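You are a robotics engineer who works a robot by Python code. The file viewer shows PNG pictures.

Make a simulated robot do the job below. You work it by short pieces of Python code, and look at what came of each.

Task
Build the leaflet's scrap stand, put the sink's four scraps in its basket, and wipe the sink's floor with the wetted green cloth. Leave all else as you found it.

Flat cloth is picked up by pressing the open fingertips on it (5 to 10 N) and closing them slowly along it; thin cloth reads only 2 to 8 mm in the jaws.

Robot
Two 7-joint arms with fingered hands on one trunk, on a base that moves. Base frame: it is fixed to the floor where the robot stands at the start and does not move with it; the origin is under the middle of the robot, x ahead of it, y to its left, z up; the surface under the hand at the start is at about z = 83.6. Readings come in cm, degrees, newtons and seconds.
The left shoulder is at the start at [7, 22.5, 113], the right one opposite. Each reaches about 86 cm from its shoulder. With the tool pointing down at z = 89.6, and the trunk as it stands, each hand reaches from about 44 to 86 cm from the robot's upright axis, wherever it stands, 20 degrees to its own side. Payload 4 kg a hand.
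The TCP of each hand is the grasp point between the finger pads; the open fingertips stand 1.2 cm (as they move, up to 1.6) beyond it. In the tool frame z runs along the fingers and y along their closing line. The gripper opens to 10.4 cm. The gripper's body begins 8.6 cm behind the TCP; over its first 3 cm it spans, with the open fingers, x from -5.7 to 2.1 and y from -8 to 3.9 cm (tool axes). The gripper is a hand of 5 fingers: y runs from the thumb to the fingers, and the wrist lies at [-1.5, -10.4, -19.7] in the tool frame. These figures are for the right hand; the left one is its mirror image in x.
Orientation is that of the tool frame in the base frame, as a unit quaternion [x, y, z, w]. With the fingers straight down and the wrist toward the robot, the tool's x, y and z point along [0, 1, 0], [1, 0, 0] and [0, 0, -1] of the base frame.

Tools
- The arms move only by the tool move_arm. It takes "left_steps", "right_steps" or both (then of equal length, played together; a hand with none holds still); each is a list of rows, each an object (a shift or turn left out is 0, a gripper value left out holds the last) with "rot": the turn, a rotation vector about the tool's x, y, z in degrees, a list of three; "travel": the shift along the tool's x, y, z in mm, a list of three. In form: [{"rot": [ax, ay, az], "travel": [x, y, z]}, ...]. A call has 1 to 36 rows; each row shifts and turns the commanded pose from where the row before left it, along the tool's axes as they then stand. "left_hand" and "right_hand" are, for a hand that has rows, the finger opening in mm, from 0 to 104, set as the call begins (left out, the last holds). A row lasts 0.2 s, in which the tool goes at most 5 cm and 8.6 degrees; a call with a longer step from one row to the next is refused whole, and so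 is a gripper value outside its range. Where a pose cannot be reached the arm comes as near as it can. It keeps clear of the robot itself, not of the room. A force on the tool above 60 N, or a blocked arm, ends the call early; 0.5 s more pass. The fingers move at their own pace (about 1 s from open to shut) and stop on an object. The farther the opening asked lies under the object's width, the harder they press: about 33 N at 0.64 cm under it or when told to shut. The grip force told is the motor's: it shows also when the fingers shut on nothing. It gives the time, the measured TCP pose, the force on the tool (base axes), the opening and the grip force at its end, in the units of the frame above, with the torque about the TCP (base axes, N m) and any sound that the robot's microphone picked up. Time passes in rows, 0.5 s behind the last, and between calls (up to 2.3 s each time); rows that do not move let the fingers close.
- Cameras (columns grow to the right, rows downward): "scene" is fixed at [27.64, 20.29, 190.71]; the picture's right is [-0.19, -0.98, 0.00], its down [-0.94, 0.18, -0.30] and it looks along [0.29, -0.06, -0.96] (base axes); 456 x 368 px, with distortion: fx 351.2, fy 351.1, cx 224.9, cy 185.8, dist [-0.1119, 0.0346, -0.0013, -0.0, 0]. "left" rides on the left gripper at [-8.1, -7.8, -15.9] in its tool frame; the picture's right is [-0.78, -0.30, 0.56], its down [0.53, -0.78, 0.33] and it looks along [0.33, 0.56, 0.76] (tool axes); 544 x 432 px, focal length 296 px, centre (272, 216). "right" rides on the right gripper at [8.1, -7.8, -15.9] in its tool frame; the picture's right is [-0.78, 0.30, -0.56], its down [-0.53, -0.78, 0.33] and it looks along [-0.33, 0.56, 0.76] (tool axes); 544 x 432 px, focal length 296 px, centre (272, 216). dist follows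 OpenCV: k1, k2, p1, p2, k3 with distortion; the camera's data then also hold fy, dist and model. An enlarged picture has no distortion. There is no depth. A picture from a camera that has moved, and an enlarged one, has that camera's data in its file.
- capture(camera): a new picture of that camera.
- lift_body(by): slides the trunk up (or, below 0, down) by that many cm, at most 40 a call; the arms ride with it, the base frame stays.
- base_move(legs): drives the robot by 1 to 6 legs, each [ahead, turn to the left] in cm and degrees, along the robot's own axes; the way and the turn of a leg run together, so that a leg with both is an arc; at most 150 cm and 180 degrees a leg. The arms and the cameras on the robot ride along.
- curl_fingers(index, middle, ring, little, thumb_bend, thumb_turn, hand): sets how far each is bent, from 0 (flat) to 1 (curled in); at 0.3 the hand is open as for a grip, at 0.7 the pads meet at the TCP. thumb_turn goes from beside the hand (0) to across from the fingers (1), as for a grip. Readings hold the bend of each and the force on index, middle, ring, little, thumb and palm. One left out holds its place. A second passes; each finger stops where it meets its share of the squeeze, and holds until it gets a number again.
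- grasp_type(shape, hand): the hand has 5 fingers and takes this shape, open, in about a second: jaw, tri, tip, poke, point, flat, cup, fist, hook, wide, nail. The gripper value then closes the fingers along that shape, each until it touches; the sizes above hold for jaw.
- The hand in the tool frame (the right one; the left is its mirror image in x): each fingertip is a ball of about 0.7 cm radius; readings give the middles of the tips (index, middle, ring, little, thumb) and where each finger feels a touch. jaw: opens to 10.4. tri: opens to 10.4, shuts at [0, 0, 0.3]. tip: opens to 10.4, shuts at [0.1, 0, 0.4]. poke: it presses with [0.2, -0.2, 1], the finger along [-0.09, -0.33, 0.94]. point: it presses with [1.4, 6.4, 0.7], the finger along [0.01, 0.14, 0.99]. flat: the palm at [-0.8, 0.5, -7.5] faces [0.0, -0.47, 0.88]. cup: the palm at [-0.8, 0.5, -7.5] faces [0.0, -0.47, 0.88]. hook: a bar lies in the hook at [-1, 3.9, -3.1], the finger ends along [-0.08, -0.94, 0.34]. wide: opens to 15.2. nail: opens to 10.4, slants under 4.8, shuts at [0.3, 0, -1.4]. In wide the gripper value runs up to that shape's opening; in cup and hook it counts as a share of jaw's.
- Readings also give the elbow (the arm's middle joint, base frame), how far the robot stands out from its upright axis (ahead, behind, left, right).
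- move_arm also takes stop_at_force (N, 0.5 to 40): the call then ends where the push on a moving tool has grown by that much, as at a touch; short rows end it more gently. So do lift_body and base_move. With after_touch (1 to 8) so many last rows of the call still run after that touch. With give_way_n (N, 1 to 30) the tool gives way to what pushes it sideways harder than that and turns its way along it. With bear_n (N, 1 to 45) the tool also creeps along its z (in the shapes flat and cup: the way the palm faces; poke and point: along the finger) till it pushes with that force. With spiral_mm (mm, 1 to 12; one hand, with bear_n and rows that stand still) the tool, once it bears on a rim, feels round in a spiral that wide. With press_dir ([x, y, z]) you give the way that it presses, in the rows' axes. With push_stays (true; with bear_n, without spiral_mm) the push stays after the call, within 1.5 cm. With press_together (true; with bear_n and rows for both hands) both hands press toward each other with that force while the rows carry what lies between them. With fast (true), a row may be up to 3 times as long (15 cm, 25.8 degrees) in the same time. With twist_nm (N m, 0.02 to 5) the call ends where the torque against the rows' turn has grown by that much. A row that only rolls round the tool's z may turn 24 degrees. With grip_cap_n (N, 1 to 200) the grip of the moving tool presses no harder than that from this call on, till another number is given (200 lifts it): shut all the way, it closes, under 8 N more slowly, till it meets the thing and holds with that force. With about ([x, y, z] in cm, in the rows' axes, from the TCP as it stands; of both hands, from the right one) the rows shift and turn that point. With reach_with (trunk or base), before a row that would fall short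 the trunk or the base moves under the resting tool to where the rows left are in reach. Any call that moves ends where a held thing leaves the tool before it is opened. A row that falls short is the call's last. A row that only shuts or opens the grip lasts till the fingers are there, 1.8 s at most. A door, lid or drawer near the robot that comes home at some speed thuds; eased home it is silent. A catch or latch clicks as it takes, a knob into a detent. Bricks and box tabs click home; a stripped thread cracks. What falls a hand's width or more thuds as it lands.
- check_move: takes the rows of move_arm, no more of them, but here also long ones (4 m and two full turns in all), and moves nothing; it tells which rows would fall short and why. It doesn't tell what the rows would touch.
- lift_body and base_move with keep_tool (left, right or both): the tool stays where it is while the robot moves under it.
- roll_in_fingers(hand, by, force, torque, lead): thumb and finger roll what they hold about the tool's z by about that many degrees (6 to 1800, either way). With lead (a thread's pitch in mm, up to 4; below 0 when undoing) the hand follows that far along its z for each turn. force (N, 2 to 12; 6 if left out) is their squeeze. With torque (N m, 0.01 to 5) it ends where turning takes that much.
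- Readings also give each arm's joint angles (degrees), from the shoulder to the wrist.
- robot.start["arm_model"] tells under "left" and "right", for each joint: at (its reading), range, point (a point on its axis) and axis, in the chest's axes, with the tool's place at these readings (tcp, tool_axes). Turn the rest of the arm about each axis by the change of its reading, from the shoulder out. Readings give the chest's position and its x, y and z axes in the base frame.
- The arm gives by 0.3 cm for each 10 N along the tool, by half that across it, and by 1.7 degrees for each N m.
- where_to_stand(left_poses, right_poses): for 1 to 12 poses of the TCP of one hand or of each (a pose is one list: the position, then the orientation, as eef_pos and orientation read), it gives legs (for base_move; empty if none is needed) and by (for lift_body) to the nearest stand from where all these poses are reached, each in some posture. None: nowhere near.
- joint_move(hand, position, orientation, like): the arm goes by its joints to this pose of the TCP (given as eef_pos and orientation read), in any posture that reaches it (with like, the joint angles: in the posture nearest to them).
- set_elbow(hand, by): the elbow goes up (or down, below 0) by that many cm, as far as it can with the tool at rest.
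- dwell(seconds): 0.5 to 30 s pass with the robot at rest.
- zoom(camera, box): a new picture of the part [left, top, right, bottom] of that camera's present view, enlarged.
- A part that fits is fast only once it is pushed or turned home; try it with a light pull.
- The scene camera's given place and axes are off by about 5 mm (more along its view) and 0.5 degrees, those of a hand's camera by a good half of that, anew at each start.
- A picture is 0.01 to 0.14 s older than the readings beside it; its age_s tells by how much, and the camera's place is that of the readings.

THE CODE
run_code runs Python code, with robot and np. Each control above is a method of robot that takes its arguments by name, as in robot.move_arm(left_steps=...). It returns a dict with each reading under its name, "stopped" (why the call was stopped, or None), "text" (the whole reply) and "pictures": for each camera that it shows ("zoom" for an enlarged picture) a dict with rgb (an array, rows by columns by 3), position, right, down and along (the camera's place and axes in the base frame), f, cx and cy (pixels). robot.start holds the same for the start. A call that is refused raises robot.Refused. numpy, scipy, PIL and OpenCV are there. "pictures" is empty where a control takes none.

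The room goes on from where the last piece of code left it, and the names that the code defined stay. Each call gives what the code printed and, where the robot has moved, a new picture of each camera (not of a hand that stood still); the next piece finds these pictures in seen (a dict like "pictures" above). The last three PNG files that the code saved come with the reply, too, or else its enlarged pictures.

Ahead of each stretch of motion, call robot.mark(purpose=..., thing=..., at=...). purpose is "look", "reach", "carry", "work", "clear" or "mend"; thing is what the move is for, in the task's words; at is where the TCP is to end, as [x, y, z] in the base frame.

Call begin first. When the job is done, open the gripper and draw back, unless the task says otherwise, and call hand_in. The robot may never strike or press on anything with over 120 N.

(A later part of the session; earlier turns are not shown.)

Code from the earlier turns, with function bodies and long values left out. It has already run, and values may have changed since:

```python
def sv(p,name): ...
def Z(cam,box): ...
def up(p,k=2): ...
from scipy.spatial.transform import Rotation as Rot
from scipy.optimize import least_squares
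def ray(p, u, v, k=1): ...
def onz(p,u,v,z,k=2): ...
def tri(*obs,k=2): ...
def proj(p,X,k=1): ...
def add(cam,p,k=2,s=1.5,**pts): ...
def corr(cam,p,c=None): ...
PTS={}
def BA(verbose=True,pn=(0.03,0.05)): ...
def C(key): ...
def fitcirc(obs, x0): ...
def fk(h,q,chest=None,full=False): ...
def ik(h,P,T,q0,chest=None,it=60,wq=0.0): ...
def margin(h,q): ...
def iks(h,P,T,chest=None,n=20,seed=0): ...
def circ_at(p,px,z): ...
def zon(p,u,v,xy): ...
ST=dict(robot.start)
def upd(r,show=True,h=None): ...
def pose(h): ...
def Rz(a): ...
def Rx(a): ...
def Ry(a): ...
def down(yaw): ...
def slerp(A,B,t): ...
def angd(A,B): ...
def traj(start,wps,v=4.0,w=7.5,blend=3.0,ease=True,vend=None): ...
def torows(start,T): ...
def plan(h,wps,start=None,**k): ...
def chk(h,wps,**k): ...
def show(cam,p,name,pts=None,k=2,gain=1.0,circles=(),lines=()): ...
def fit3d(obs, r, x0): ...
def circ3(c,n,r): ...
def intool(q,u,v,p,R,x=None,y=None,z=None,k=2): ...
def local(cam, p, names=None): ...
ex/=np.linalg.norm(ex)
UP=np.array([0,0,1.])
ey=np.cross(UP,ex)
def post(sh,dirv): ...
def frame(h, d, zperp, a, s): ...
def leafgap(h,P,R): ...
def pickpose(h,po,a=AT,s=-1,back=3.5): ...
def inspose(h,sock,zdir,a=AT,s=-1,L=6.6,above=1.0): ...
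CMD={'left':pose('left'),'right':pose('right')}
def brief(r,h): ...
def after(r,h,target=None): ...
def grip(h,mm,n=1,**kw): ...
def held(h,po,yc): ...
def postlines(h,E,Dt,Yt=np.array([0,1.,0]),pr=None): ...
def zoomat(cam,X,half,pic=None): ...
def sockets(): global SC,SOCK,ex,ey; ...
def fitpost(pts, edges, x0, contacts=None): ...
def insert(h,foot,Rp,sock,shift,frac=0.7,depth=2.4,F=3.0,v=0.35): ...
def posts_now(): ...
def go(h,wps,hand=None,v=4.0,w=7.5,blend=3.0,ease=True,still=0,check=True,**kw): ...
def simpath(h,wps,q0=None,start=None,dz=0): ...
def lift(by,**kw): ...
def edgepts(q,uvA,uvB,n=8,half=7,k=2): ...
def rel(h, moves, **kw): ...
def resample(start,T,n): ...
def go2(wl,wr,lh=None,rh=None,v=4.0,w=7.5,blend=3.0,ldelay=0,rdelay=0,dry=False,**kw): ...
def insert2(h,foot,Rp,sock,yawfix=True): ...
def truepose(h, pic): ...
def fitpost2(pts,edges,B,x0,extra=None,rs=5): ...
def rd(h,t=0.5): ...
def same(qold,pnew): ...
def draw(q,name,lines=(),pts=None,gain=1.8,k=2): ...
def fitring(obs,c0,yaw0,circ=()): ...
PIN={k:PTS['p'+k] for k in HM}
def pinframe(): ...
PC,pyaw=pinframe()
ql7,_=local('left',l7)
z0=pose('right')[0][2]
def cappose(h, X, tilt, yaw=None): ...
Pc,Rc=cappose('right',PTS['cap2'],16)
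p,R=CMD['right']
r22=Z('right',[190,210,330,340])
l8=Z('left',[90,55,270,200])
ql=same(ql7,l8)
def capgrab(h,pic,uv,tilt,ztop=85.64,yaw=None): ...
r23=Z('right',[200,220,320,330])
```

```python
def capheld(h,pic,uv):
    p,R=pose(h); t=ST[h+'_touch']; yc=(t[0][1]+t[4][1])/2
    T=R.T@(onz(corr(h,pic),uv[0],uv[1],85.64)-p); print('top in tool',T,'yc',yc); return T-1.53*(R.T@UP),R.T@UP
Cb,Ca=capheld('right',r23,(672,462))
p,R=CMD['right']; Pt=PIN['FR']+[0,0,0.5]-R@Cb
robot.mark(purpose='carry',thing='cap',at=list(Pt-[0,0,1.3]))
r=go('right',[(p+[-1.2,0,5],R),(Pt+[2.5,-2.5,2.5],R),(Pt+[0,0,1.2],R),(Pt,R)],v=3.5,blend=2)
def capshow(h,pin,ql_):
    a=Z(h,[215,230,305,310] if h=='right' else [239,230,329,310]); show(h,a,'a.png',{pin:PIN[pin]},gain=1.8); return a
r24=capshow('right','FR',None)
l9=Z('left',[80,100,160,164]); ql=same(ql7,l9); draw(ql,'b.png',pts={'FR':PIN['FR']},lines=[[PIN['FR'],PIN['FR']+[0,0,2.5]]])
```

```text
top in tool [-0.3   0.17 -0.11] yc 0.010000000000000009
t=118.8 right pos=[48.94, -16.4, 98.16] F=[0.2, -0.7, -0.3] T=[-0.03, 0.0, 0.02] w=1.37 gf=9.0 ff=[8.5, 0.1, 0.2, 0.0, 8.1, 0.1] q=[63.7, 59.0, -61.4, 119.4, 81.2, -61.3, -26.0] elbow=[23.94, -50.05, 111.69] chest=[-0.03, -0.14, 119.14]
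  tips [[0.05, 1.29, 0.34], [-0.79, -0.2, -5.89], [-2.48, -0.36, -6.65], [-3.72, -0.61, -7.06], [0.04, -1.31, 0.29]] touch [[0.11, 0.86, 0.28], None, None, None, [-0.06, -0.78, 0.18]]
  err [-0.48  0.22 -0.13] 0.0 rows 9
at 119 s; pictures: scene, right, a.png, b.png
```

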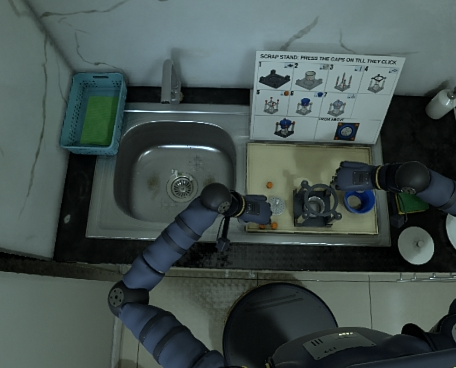

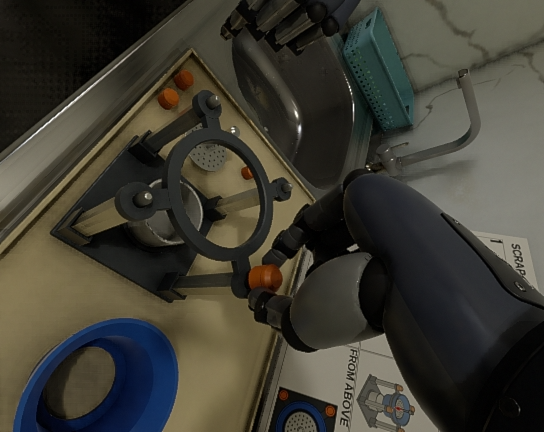

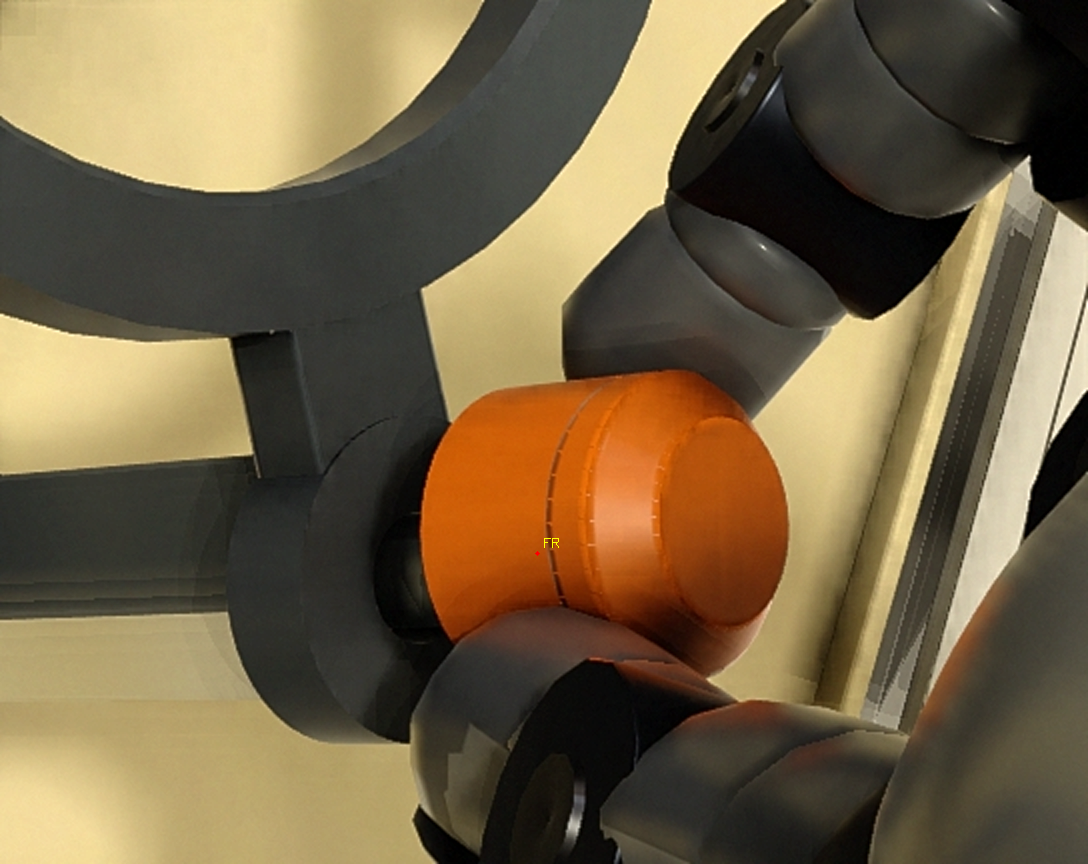

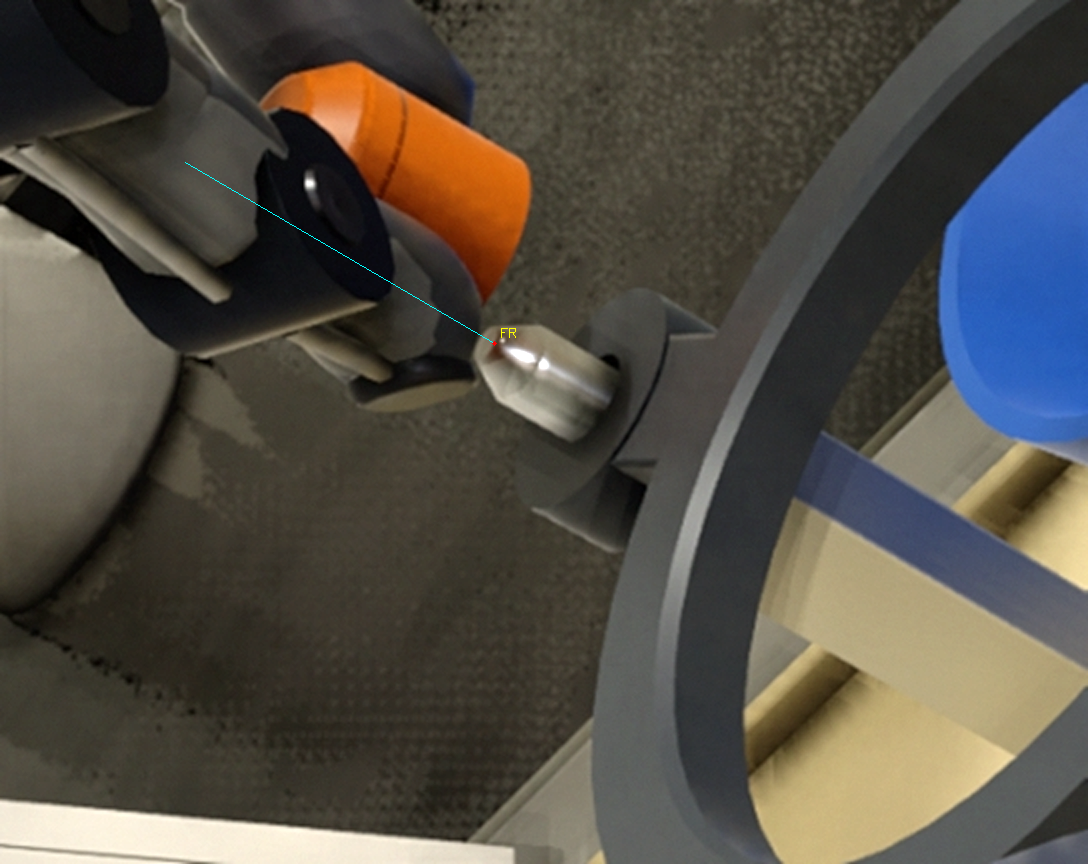

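```python
TT=np.linspace(0,2*np.pi,721)
def circres(q,c,Rm,r,px):
    uv=proj(q,c+r*(np.outer(np.cos(TT),Rm[:,0])+np.outer(np.sin(TT),Rm[:,1])),2); out=[]
    for u in px:
        i=np.argmin(((uv[:-1]-u)**2).sum(1)); tg=uv[i+1]-uv[i]; tg/=np.linalg.norm(tg); d=np.array(u)-uv[i]; out.append(d[0]*tg[1]-d[1]*tg[0])
    return out
q22=corr('right',r22)
o22={'top':[(429,495),(472,434),(514,495),(475,555)],'seam':[(371,495),(390,435),(392,562)],'bot':[(308,497),(325,440),(328,558)],'sh':[(447,408),(450,584),(393,495)]}
def f(x):
    c=np.r_[x[:2],84.1];I=np.eye(3)
    return circres(q22,c+[0,0,x[2]],I,x[3],o22['top'])+circres(q22,c+[0,0,x[4]],I,x[5],o22['seam'])+circres(q22,c,I,x[5],o22['bot'])+circres(q22,c+[0,0,x[6]],I,x[5],o22['sh'])
s=least_squares(f,[63.08,-25.38,1.5,.6,.95,.9,1.2],diff_step=1e-4,x_scale=1); print(s.x,np.round(s.fun,1))
CAPD={'top':(s.x[2],s.x[3]),'seam':(s.x[4],s.x[5]),'bot':(0,s.x[5]),'sh':(s.x[6],s.x[5])}
r25=Z('right',[90,70,320,300]); show('right',r25,'a.png',{k:PIN[k] for k in PIN},gain=1.8)
```

```text
[ 63.08 -25.38   1.55   0.61   1.     0.9    1.33] [ 0.2  0.3  0.2 -0.5 -0.2  0.6 -0.3 -0.6 -1.5  2.1  0.3 -0.5  0. ]
at 119 s; pictures: a.png
```

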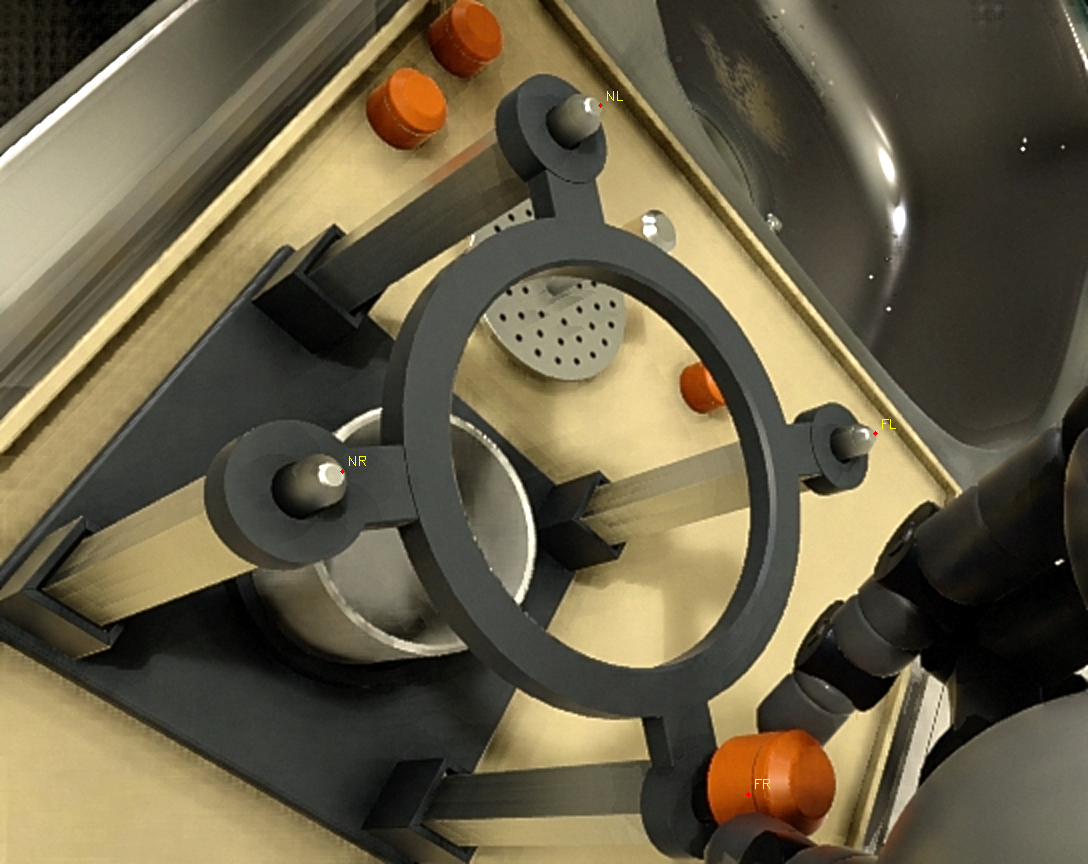

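```python
add('right',r25,pNL=(594,106),pNR=(332,474),pFL=(866,436),cap3=(478,26),cap4=(420,96),NL4=(335,225),NR4=(83,517),FL4=(600,471),FR4=(445,759),s=2)
def fitcap(obs,c0):
    def f(x):
        Rm=Rot.from_rotvec(np.radians([x[3],x[4],0])).as_matrix(); r=[]
        for q,o,s in obs:
            for k,px in o.items(): r+=[e/s for e in circres(q,x[:3]+CAPD[k][0]*Rm[:,2],Rm,CAPD[k][1],px)]
        return r+list(x[3:]/6)+list((x[:3]-c0)/1.0)
    s=least_squares(f,np.r_[c0,0.1,0.1],jac='3-point',diff_step=None); Rm=Rot.from_rotvec(np.radians([s.x[3],s.x[4],0])).as_matrix()
    print('cap bottom',s.x[:3],'tilt',s.x[3:],'sd',np.sqrt(np.diag(np.linalg.inv(s.jac.T@s.jac))),'res',np.round(s.fun[:-5],1)); return s.x[:3],Rm
qr,x=local('right',r25); print(x,proj(qr,[PIN[k] for k in('NL','NR','FL')],2)); qr=same(qr,r24)
cb,Rm=fitcap([(qr,{'top':[(654,520),(722,417),(789,520),(735,625)],'seam':[(548,520),(575,420),(562,600)],'bot':[(421,530),(445,430),(450,635)]},2),(ql,{'bot':[(531,190),(515,245),(487,298)],'seam':[(404,97),(400,150),(382,197)],'sh':[(358,63)]},2.5)],PIN['FR']+[-.5,.2,.4])
print(PIN['FR']-cb)
```

```text
[ 0.06 -0.03  0.03  0.05  0.2   0.09] [[591.91 107.21]
 [332.63 473.86]
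 [868.95 434.88]]
cap bottom [ 49.16 -16.48  97.  ] tilt [0.27 2.  ] sd [0.02 0.03 0.01 1.1  0.59] res [-0.4  0.5 -2.2  0.9 -0.4  0.8 -0.1 -0.9 -0.9 -0.7  0.1  0.5  0.4  0.8 -0.2 -0.8  0.5]
[ 0.54 -0.03 -0.55]
at 119 s; pictures: none, as the robot has not moved
```

```python
robot.mark(purpose='work',thing='cap',at=list(CMD['right'][0]+[.54,0,-1.3]))
z0=pose('right')[0][2]
r=rel('right',[[.3,-.02,-.05],[.24,-.01,-.1],[0,0,-.15],[0,0,-.15],[0,0,-.2],[0,0,-.2],[0,0,-.2],[0,0,-.2],[0,0,-.2]],stop_at_force=4); print('went',z0-pose('right')[0][2])
r24=capshow('right','FR',None)
l9=Z('left',[80,100,160,164]); ql=same(ql7,l9); draw(ql,'b.png',pts={'FR':PIN['FR']},lines=[[PIN['FR'],PIN['FR']+[0,0,2.5]]])
```

```text
t=121.0 right pos=[49.82, -16.66, 96.78] F=[0.0, 1.0, 1.9] T=[-0.02, 0.0, -0.02] w=1.43 gf=8.6 ff=[8.6, 0.1, 0.1, 0.0, 8.3, 0.0] q=[62.5, 58.2, -62.0, 117.4, 80.5, -60.1, -27.8] elbow=[24.23, -49.58, 111.17] chest=[-0.07, -0.12, 119.14]
  tips [[0.06, 1.25, 0.44], [-0.79, -0.2, -5.89], [-2.48, -0.36, -6.65], [-3.72, -0.61, -7.06], [0.11, -1.32, 0.26]] touch [[0.06, 0.92, 0.34], None, None, None, [0.01, -0.83, 0.2]]
went 1.3799999999999955
at 121 s; pictures: scene, right, a.png, b.png
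```

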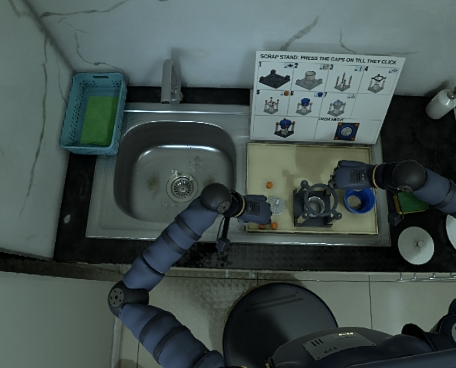

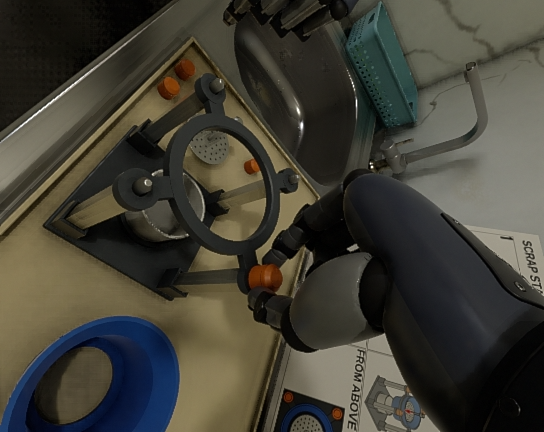

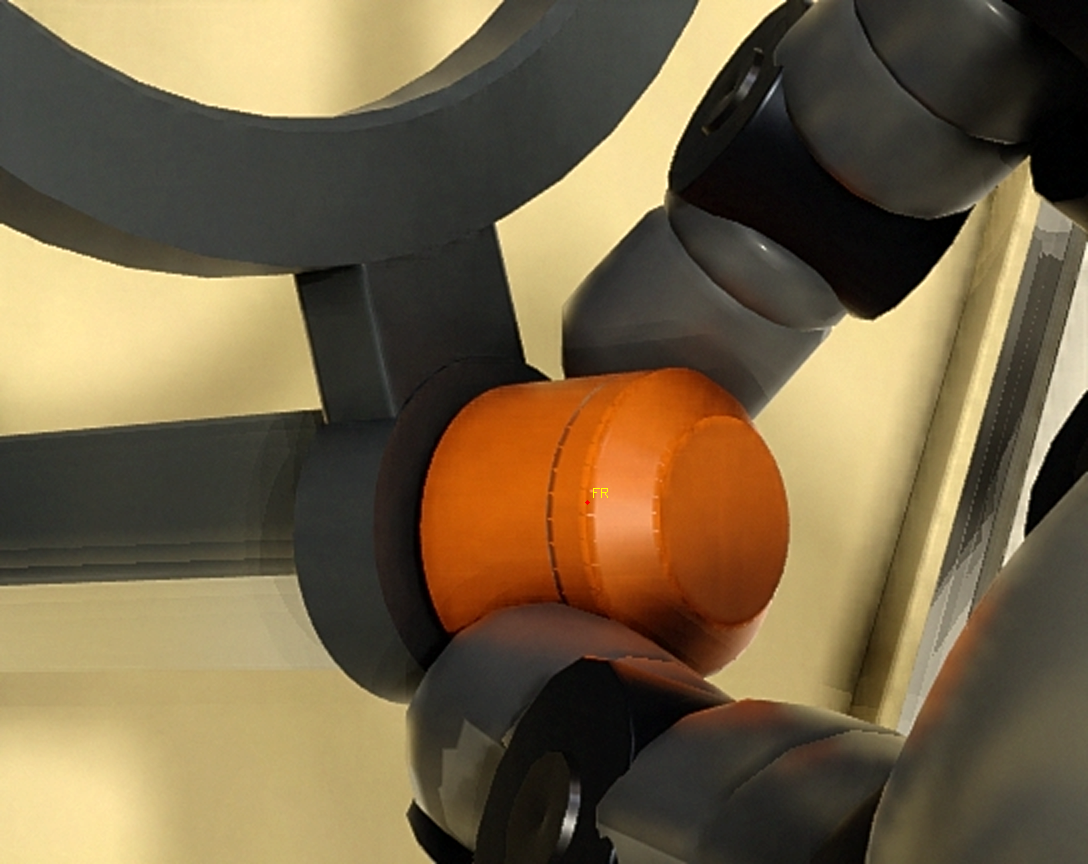

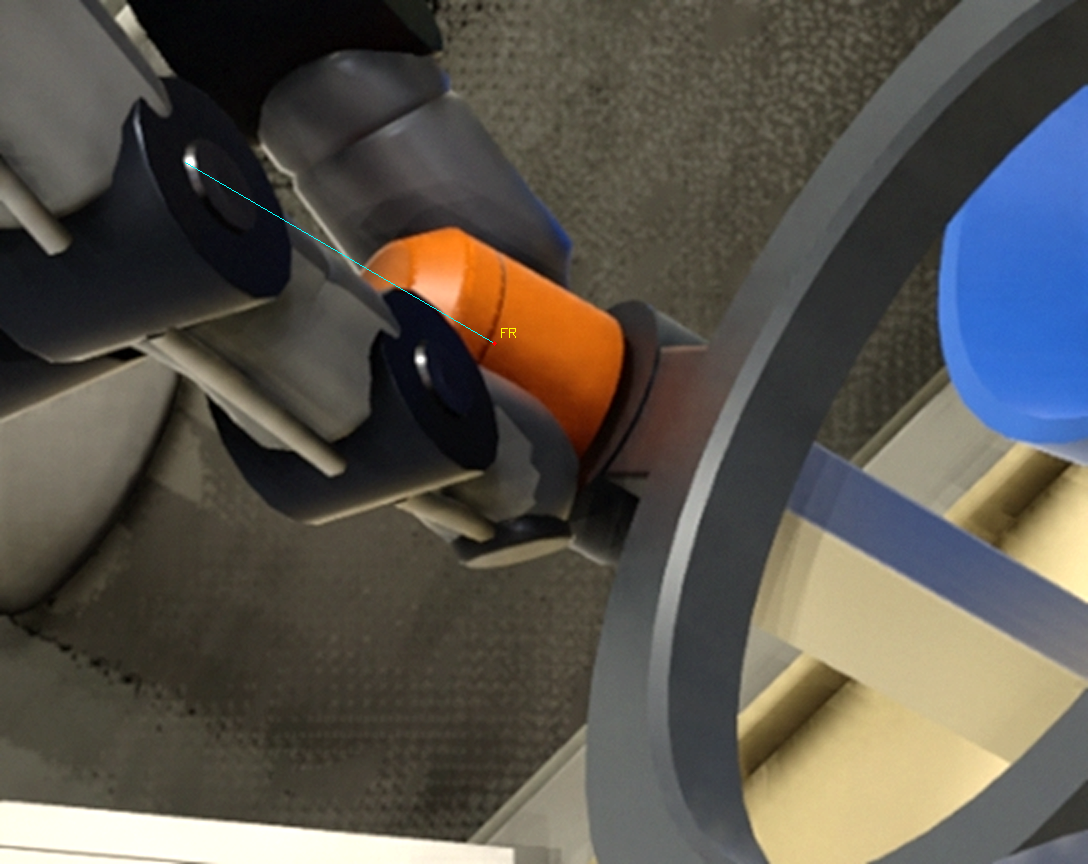

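```python
z0=pose('right')[0][2]
r=rel('right',[-0.07*ex+[0,0,-.12]]+[[0,0,-.12]]*6,stop_at_force=14); print('went',z0-pose('right')[0][2]); print([k for k in r if not k.startswith(('left','right'))])
r24=capshow('right','FR',None)
l9=Z('left',[80,100,160,164]); ql=same(ql7,l9); draw(ql,'b.png',pts={'FR':PIN['FR']})
```

```text
t=122.8 right pos=[49.69, -16.41, 96.58] F=[-0.4, 0.0, 12.7] T=[0.02, 0.0, -0.03] w=1.3 gf=20.4 ff=[19.0, 0.0, 0.0, 0.0, 19.6, 0.0] q=[61.8, 58.4, -62.1, 117.7, 79.7, -59.1, -27.6] elbow=[24.09, -49.77, 111.1] chest=[-0.15, 0.12, 119.01]
  tips [[0.14, 1.27, 0.44], [-0.79, -0.2, -5.89], [-2.48, -0.36, -6.65], [-3.72, -0.61, -7.06], [0.04, -1.23, 0.16]] touch [[0.24, 1.0, 0.36], None, None, None, [0.09, -0.8, 0.21]]
  >> heard: snap
went 0.20000000000000284
['stopped', 'text', 'time_s', 'trunk travel left (down, up)', 'robot x, y, heading', 'stands out', 'chest position', 'chest axes', 'heard', 'pictures']
at 123 s; pictures: scene, right, a.png, b.png
```

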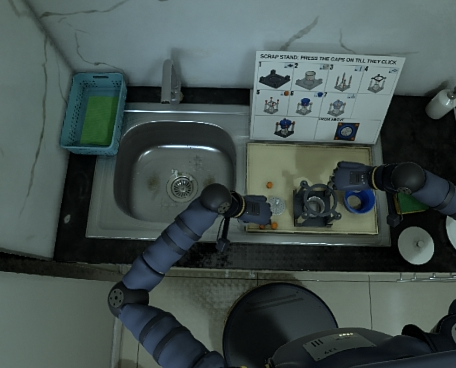

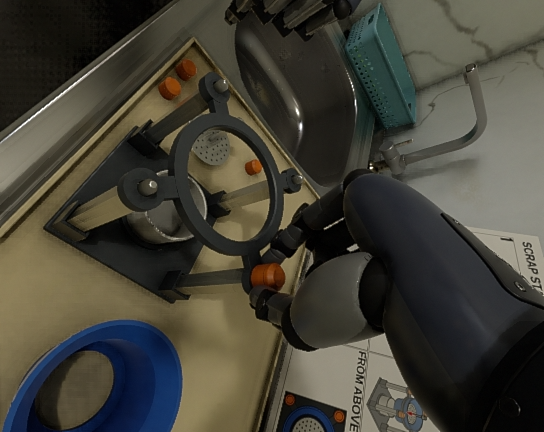

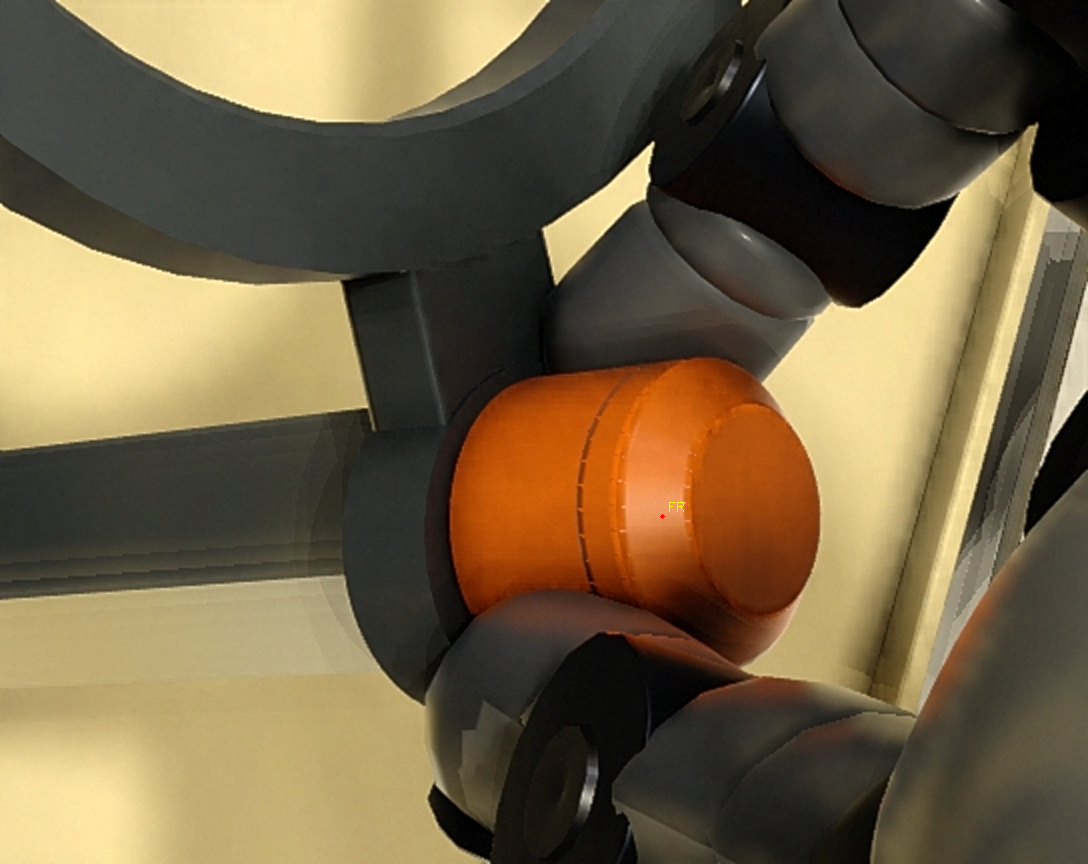

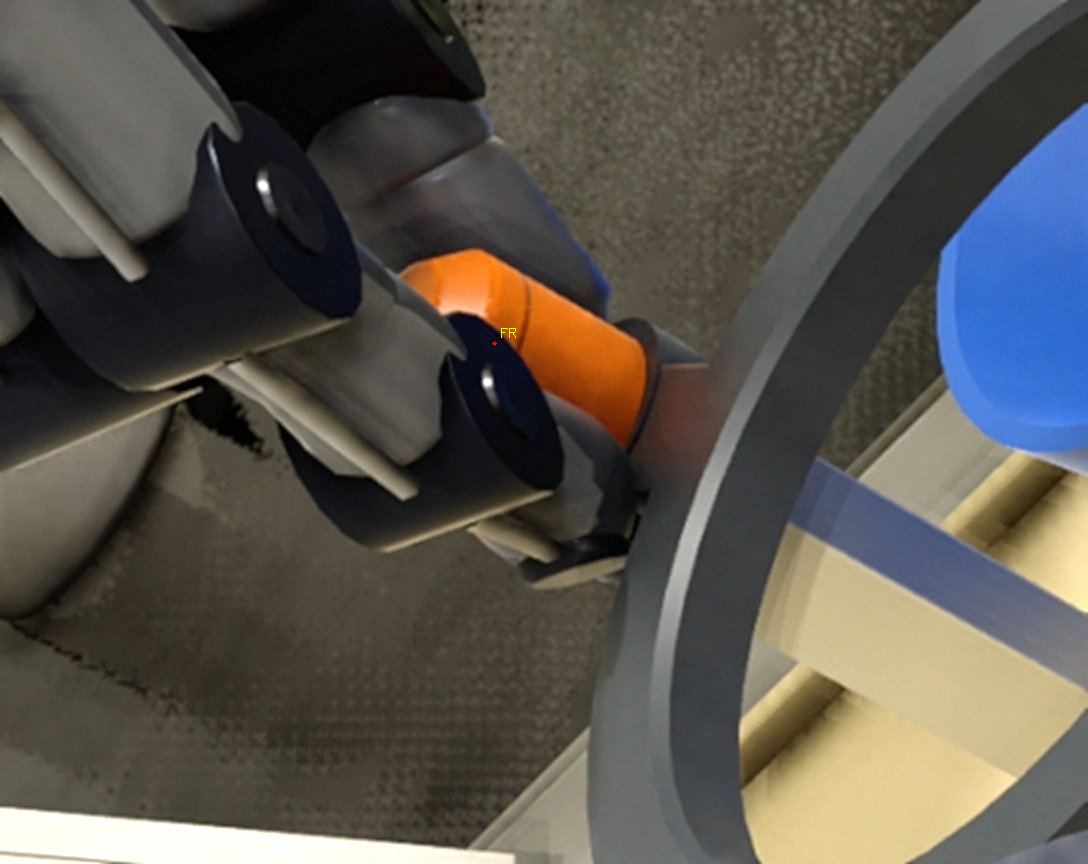

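```python
robot.mark(purpose='clear',thing='cap',at=[47,-30,100])
r=rel('right',[[0,0,.2],[0,0,.15]])
r=grip('right',30); CMD['right']=pose('right'); CMD['left']=pose('left')
p,R=CMD['right']
Pc,Rc=cappose('left',PTS['cap3'],12)
robot.mark(purpose='reach',thing='cap',at=list(Pc))
r=go2([(Pc+[-0.3,0,2.5],Rc)],[(p+[0,-.3,3],R),((47,-30,100.5),R)],lh=26,v=3,blend=2)
l10=Z('left',[214,190,374,330]); show('left',l10,'a.png',PTS,gain=1.6)
r26=Z('right',[90,40,330,260]); show('right',r26,'b.png',PTS,gain=1.6)
```

```text
t=123.5 right pos=[49.71, -16.47, 96.57] F=[0.1, -1.0, 9.0] T=[0.01, -0.01, -0.02] w=1.3 gf=20.0 ff=[18.8, 0.0, 0.0, 0.1, 18.9, 0.0] q=[61.9, 58.4, -62.0, 117.6, 80.0, -59.5, -27.8] elbow=[24.09, -49.77, 111.1] chest=[0.03, 0.17, 119.09]
  tips [[0.14, 1.27, 0.44], [-0.79, -0.2, -5.89], [-2.48, -0.36, -6.65], [-3.72, -0.61, -7.06], [0.15, -1.23, 0.21]] touch [[0.2, 1.03, 0.45], None, None, None, [0.08, -0.69, 0.22]]
t=126.0 right pos=[49.84, -16.54, 96.65] F=[0.09, 0.24, 0.45] T=[-0.01, 0.03, 0.01] w=3.25 gf=0.1 ff=[0.0, 0.0, 0.0, 0.1, 0.0, 0.1] q=[62.0, 58.3, -61.9, 117.6, 80.1, -59.6, -27.7] elbow=[24.24, -49.53, 111.09] chest=[0.07, 0.11, 118.99]
t=128.0 left pos=[43.8, 5.65, 87.82] F=[-0.8, -0.5, 0.4] T=[-0.06, 0.01, 0.0] w=2.39 gf=0.1 ff=[0.1, 0.0, 0.0, 0.1, 0.0, 0.1] q=[50.7, 41.1, -63.3, 112.7, 80.0, -64.3, -47.3] elbow=[27.54, 42.78, 103.36] chest=[0.07, 0.12, 118.99]
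  err [-0.01  0.07 -0.09] 0.32
t=128.0 right pos=[46.91, -29.94, 100.14] F=[0.0, -0.6, -0.6] T=[0.0, -0.04, -0.02] w=3.22 gf=0.0 ff=[0.0, 0.0, 0.1, 0.1, 0.1, 0.0] q=[57.9, 79.9, -53.7, 115.8, 103.6, -60.0, -51.8] elbow=[13.89, -54.57, 116.08] chest=[0.07, 0.12, 118.99]
  err [-0.09  0.06 -0.36] 0.52
at 128 s; pictures: scene, right, left, a.png, b.png
```

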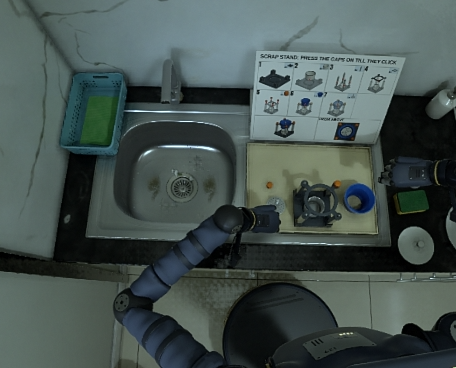

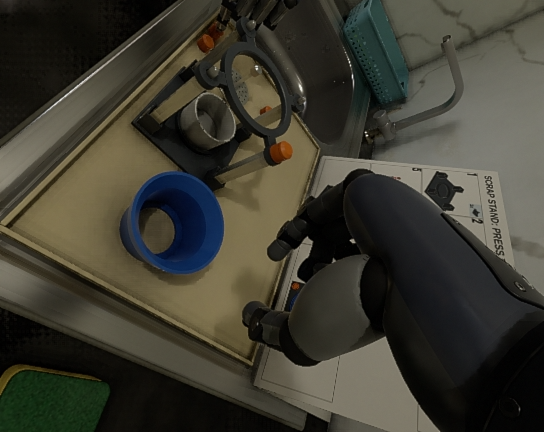

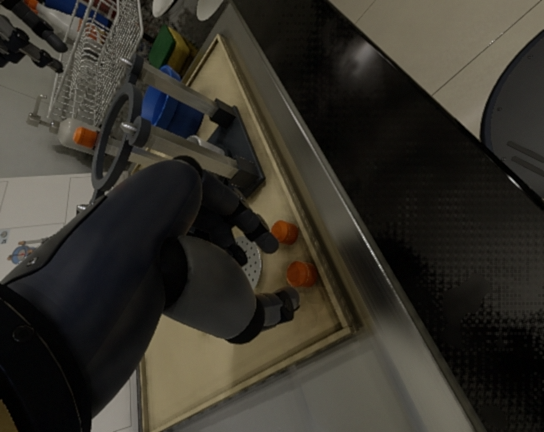

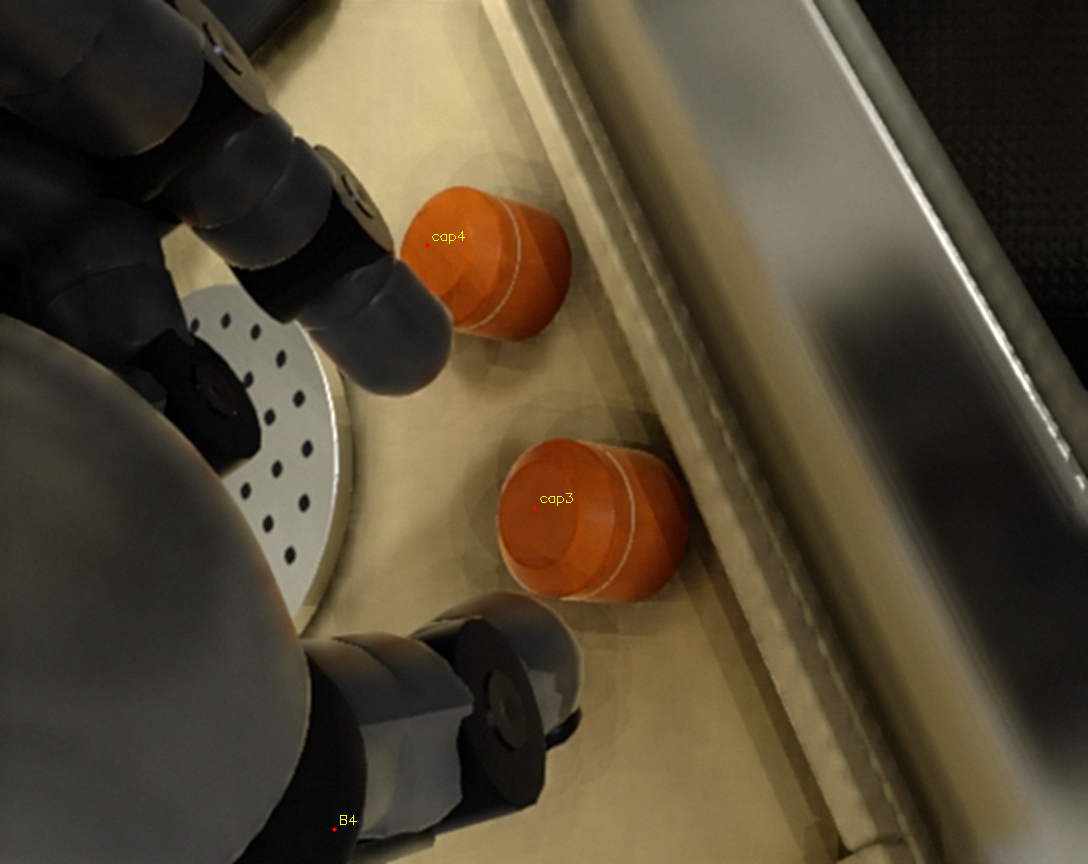

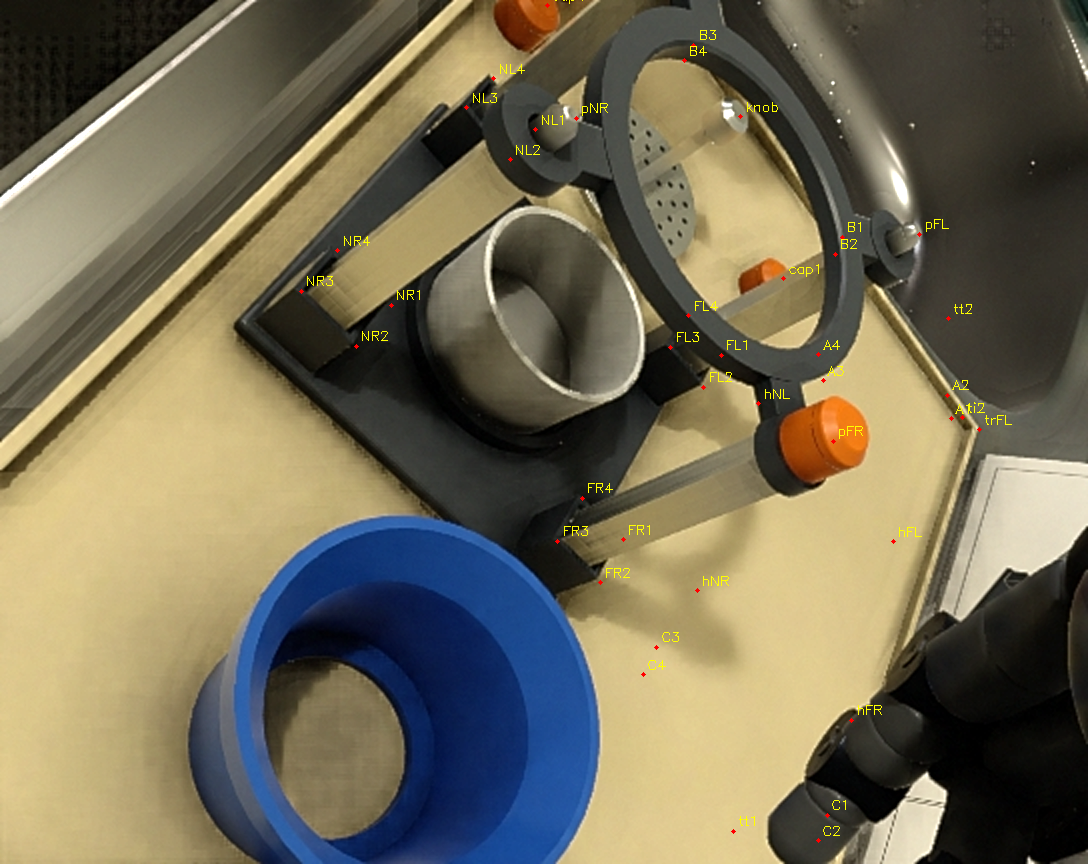

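```python
add('right',r26,NR3=(296,289),NR2=(353,344),NL4=(490,74),NR4=(332,247),FR4=(579,496),FR2=(597,581),FL2=(699,384),knob=(736,114),trFL=(975,427),s=2)
r27=Z('right',[185,30,315,175]); s27=Z('scene',[295,175,355,224])
X=capgrab('left',l10,(538,513),12)
assert ST['left_finger forces'][4]>4
l11=Z('left',[239,230,329,310]); show('left',l11,'a.png',gain=1.8)
show('right',r27,'b.png',{k:PIN[k] for k in PIN},gain=1.8); show('scene',s27,'c.png',{k:PIN[k] for k in PIN},gain=1.6)
```

```text
cap at [44.2   5.63 85.64]
t=129.8 left pos=[44.42, 5.42, 85.41] F=[1.2, 0.0, 2.7] T=[-0.03, 0.01, -0.02] w=2.42 gf=0.0 ff=[2.4, 0.0, 0.1, 0.0, 0.1, 0.1] q=[48.8, 40.2, -64.3, 110.0, 78.7, -62.4, -49.8] elbow=[27.22, 42.35, 102.33] chest=[0.05, 0.11, 119.0]
  tips [[0.04, 1.87, 0.33], [0.87, -0.4, -4.73], [2.47, -0.66, -5.52], [3.58, -0.68, -6.15], [-0.07, -2.05, 0.27]] touch [[-0.32, 2.06, 1.18], None, None, None, None]
  err [ 0.3  -0.23  0.18] 0.32 rows 6
t=131.1 left pos=[44.34, 5.37, 85.51] F=[-0.19, -0.88, 3.55] T=[-0.12, 0.01, 0.0] w=1.03 gf=20.0 ff=[24.0, 0.0, 0.0, 0.1, 19.0, 0.0] q=[48.8, 40.2, -64.3, 109.9, 78.8, -62.3, -49.9] elbow=[27.33, 42.08, 102.26] chest=[0.03, 0.09, 119.0]
  tips [[-0.15, 1.18, 0.41], [0.85, -0.43, -5.16], [2.51, -0.72, -5.98], [3.65, -0.79, -6.58], [0.12, -1.34, 0.22]] touch [[-0.2, 0.87, 0.56], None, None, None, [0.04, -1.01, 0.18]]
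at 131 s; pictures: scene, left, a.png, b.png, c.png
```

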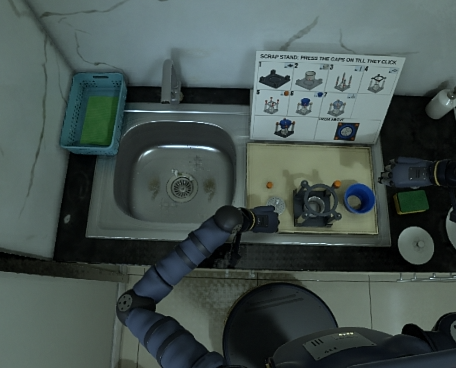

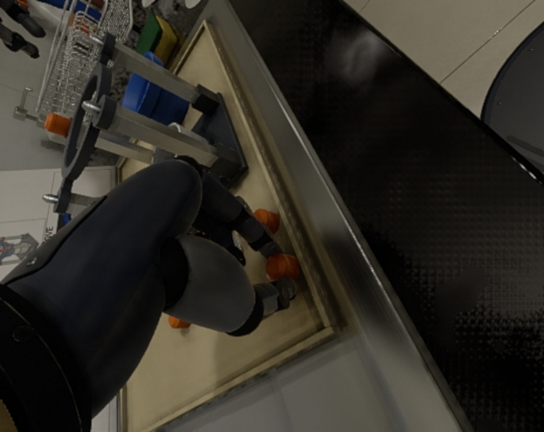

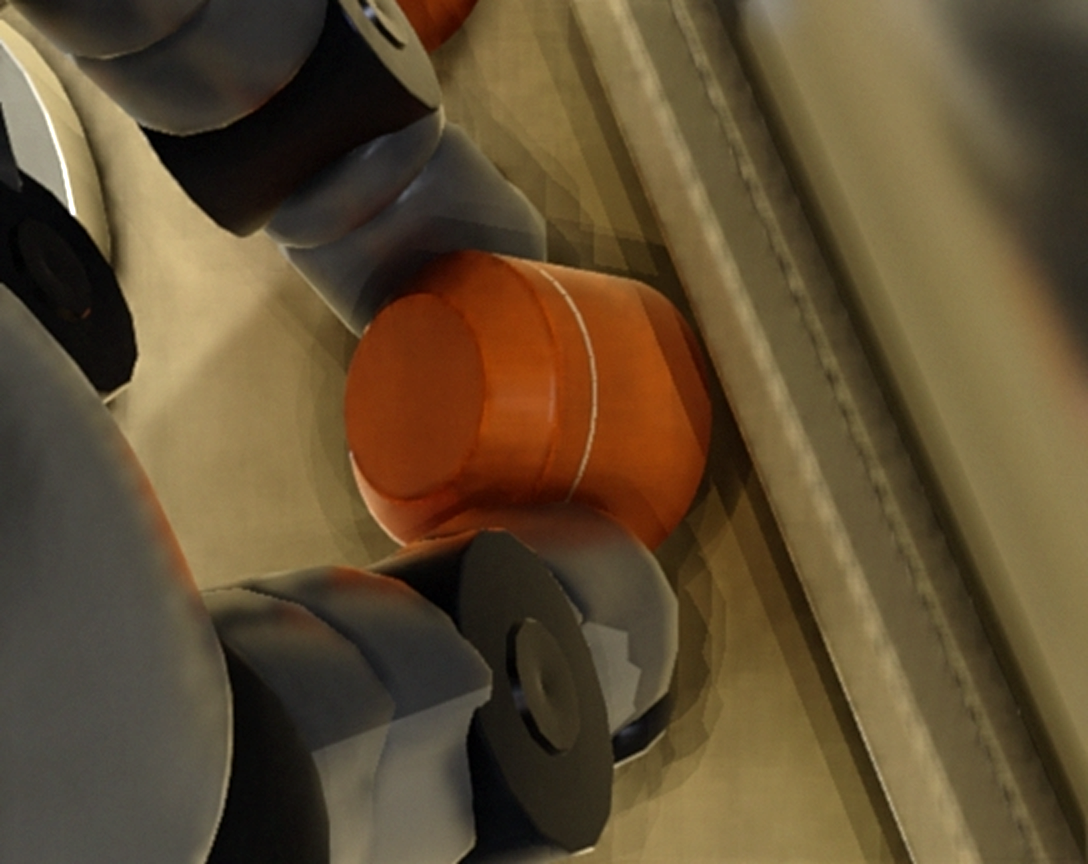

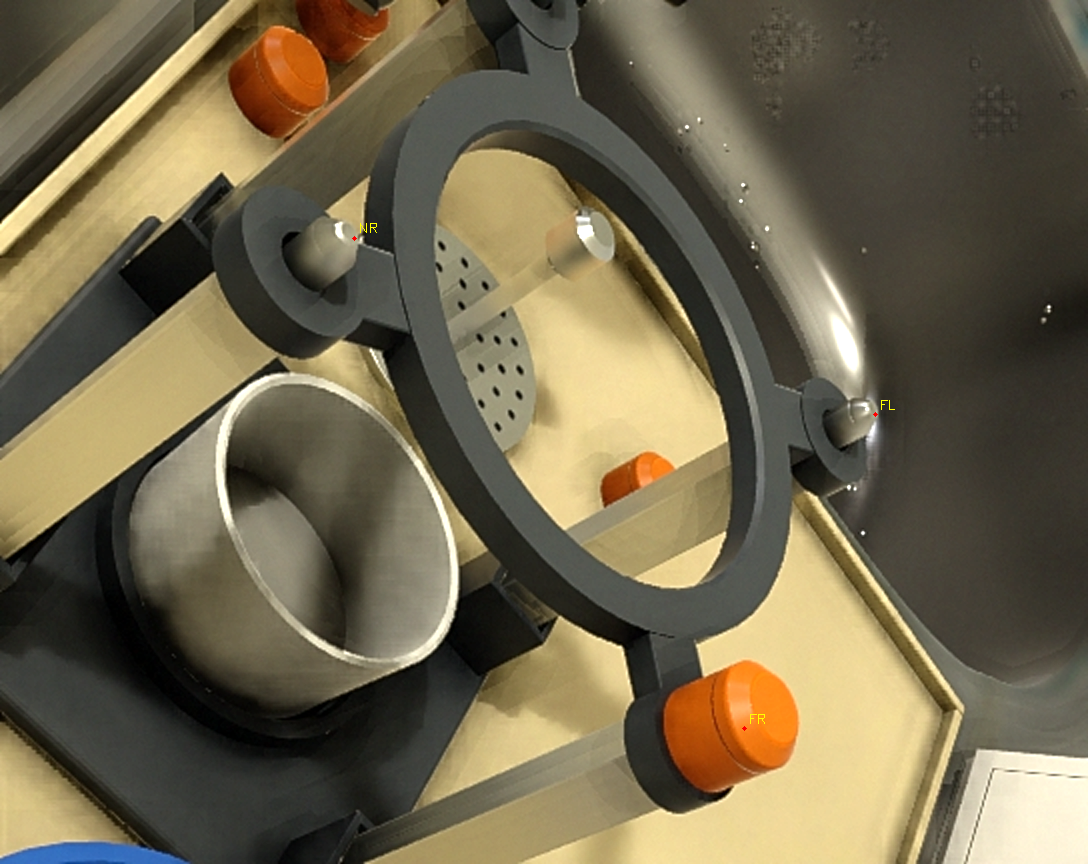

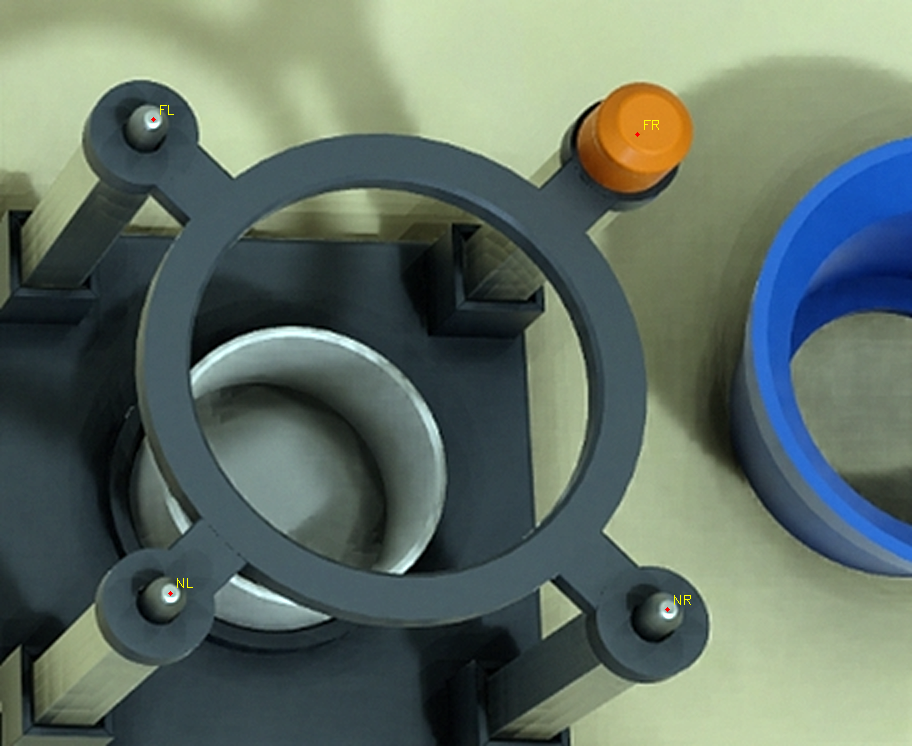

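```python
add('right',r27,pNR=(351,231),pFL=(871,409),s=2.5)
qR,x=local('right',r26); print(x)
def capcarry(h,pin,Cb,via):
    p,R=pose(h); CMD[h]=(p,R); Pt=PIN[pin]+[0,0,0.5]-R@Cb
    robot.mark(purpose='carry',thing='cap',at=list(Pt-[0,0,1.3]))
    return go(h,[(np.r_[p[:2]+via,Pt[2]+1.0],R),(Pt+[0,0,1.6]+0.25*np.r_[(p-Pt)[:2],0]*min(1,8/np.linalg.norm((p-Pt)[:2])),R),(Pt,R)],v=3.5,blend=2.5)
Cb,Ca=capheld('left',l11,(415,396))
r=capcarry('left','NR',Cb,[0,0])
def caplook(pin):
    a=Z('left',[239,230,329,310]); show('left',a,'a.png',{pin:PIN[pin]},gain=1.8)
    u,v=proj(same(qR,robot.capture(camera='right')['pictures']['right']),PIN[pin]+[0,0,.7])[0]; b_=Z('right',[int(u-40),max(0,int(v-32)),int(u+40),max(0,int(v-32))+64]); qb=same(qR,b_)
    draw(qb,'b.png',pts={pin:PIN[pin]},lines=[[PIN[pin],PIN[pin]+[0,0,2.5]]])
    c_=zoomat('scene',PIN[pin]+[0,0,1],25); show('scene',c_,'c.png',gain=1.8,lines=[[PIN[pin],PIN[pin]+[0,0,2.05]]])
    return a,qb,corr('scene',c_)
la,qb,qs=caplook('NR')
```

```text
[-0.02  0.02  0.03 -0.07  0.15  0.06]
top in tool [ 0.09  0.13 -0.11] yc -0.07
t=133.7 left pos=[40.45, -14.19, 98.12] F=[-0.1, 0.1, -1.1] T=[-0.04, 0.0, -0.02] w=1.03 gf=9.2 ff=[9.1, 0.0, 0.0, 0.0, 9.1, 0.1] q=[68.0, 8.7, -69.4, 104.8, 71.3, -72.8, -18.3] elbow=[37.88, 25.79, 107.26] chest=[-0.01, 0.07, 118.83]
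  tips [[-0.08, 1.18, 0.35], [0.87, -0.19, -5.98], [2.52, -0.38, -6.61], [3.7, -0.65, -7.12], [0.06, -1.42, 0.31]] touch [[-0.19, 0.77, 0.34], None, None, None, [-0.01, -0.84, 0.21]]
  err [-0.24  0.09 -0.23] 0.62 rows 11
at 134 s; pictures: scene, left, a.png, b.png, c.png
```

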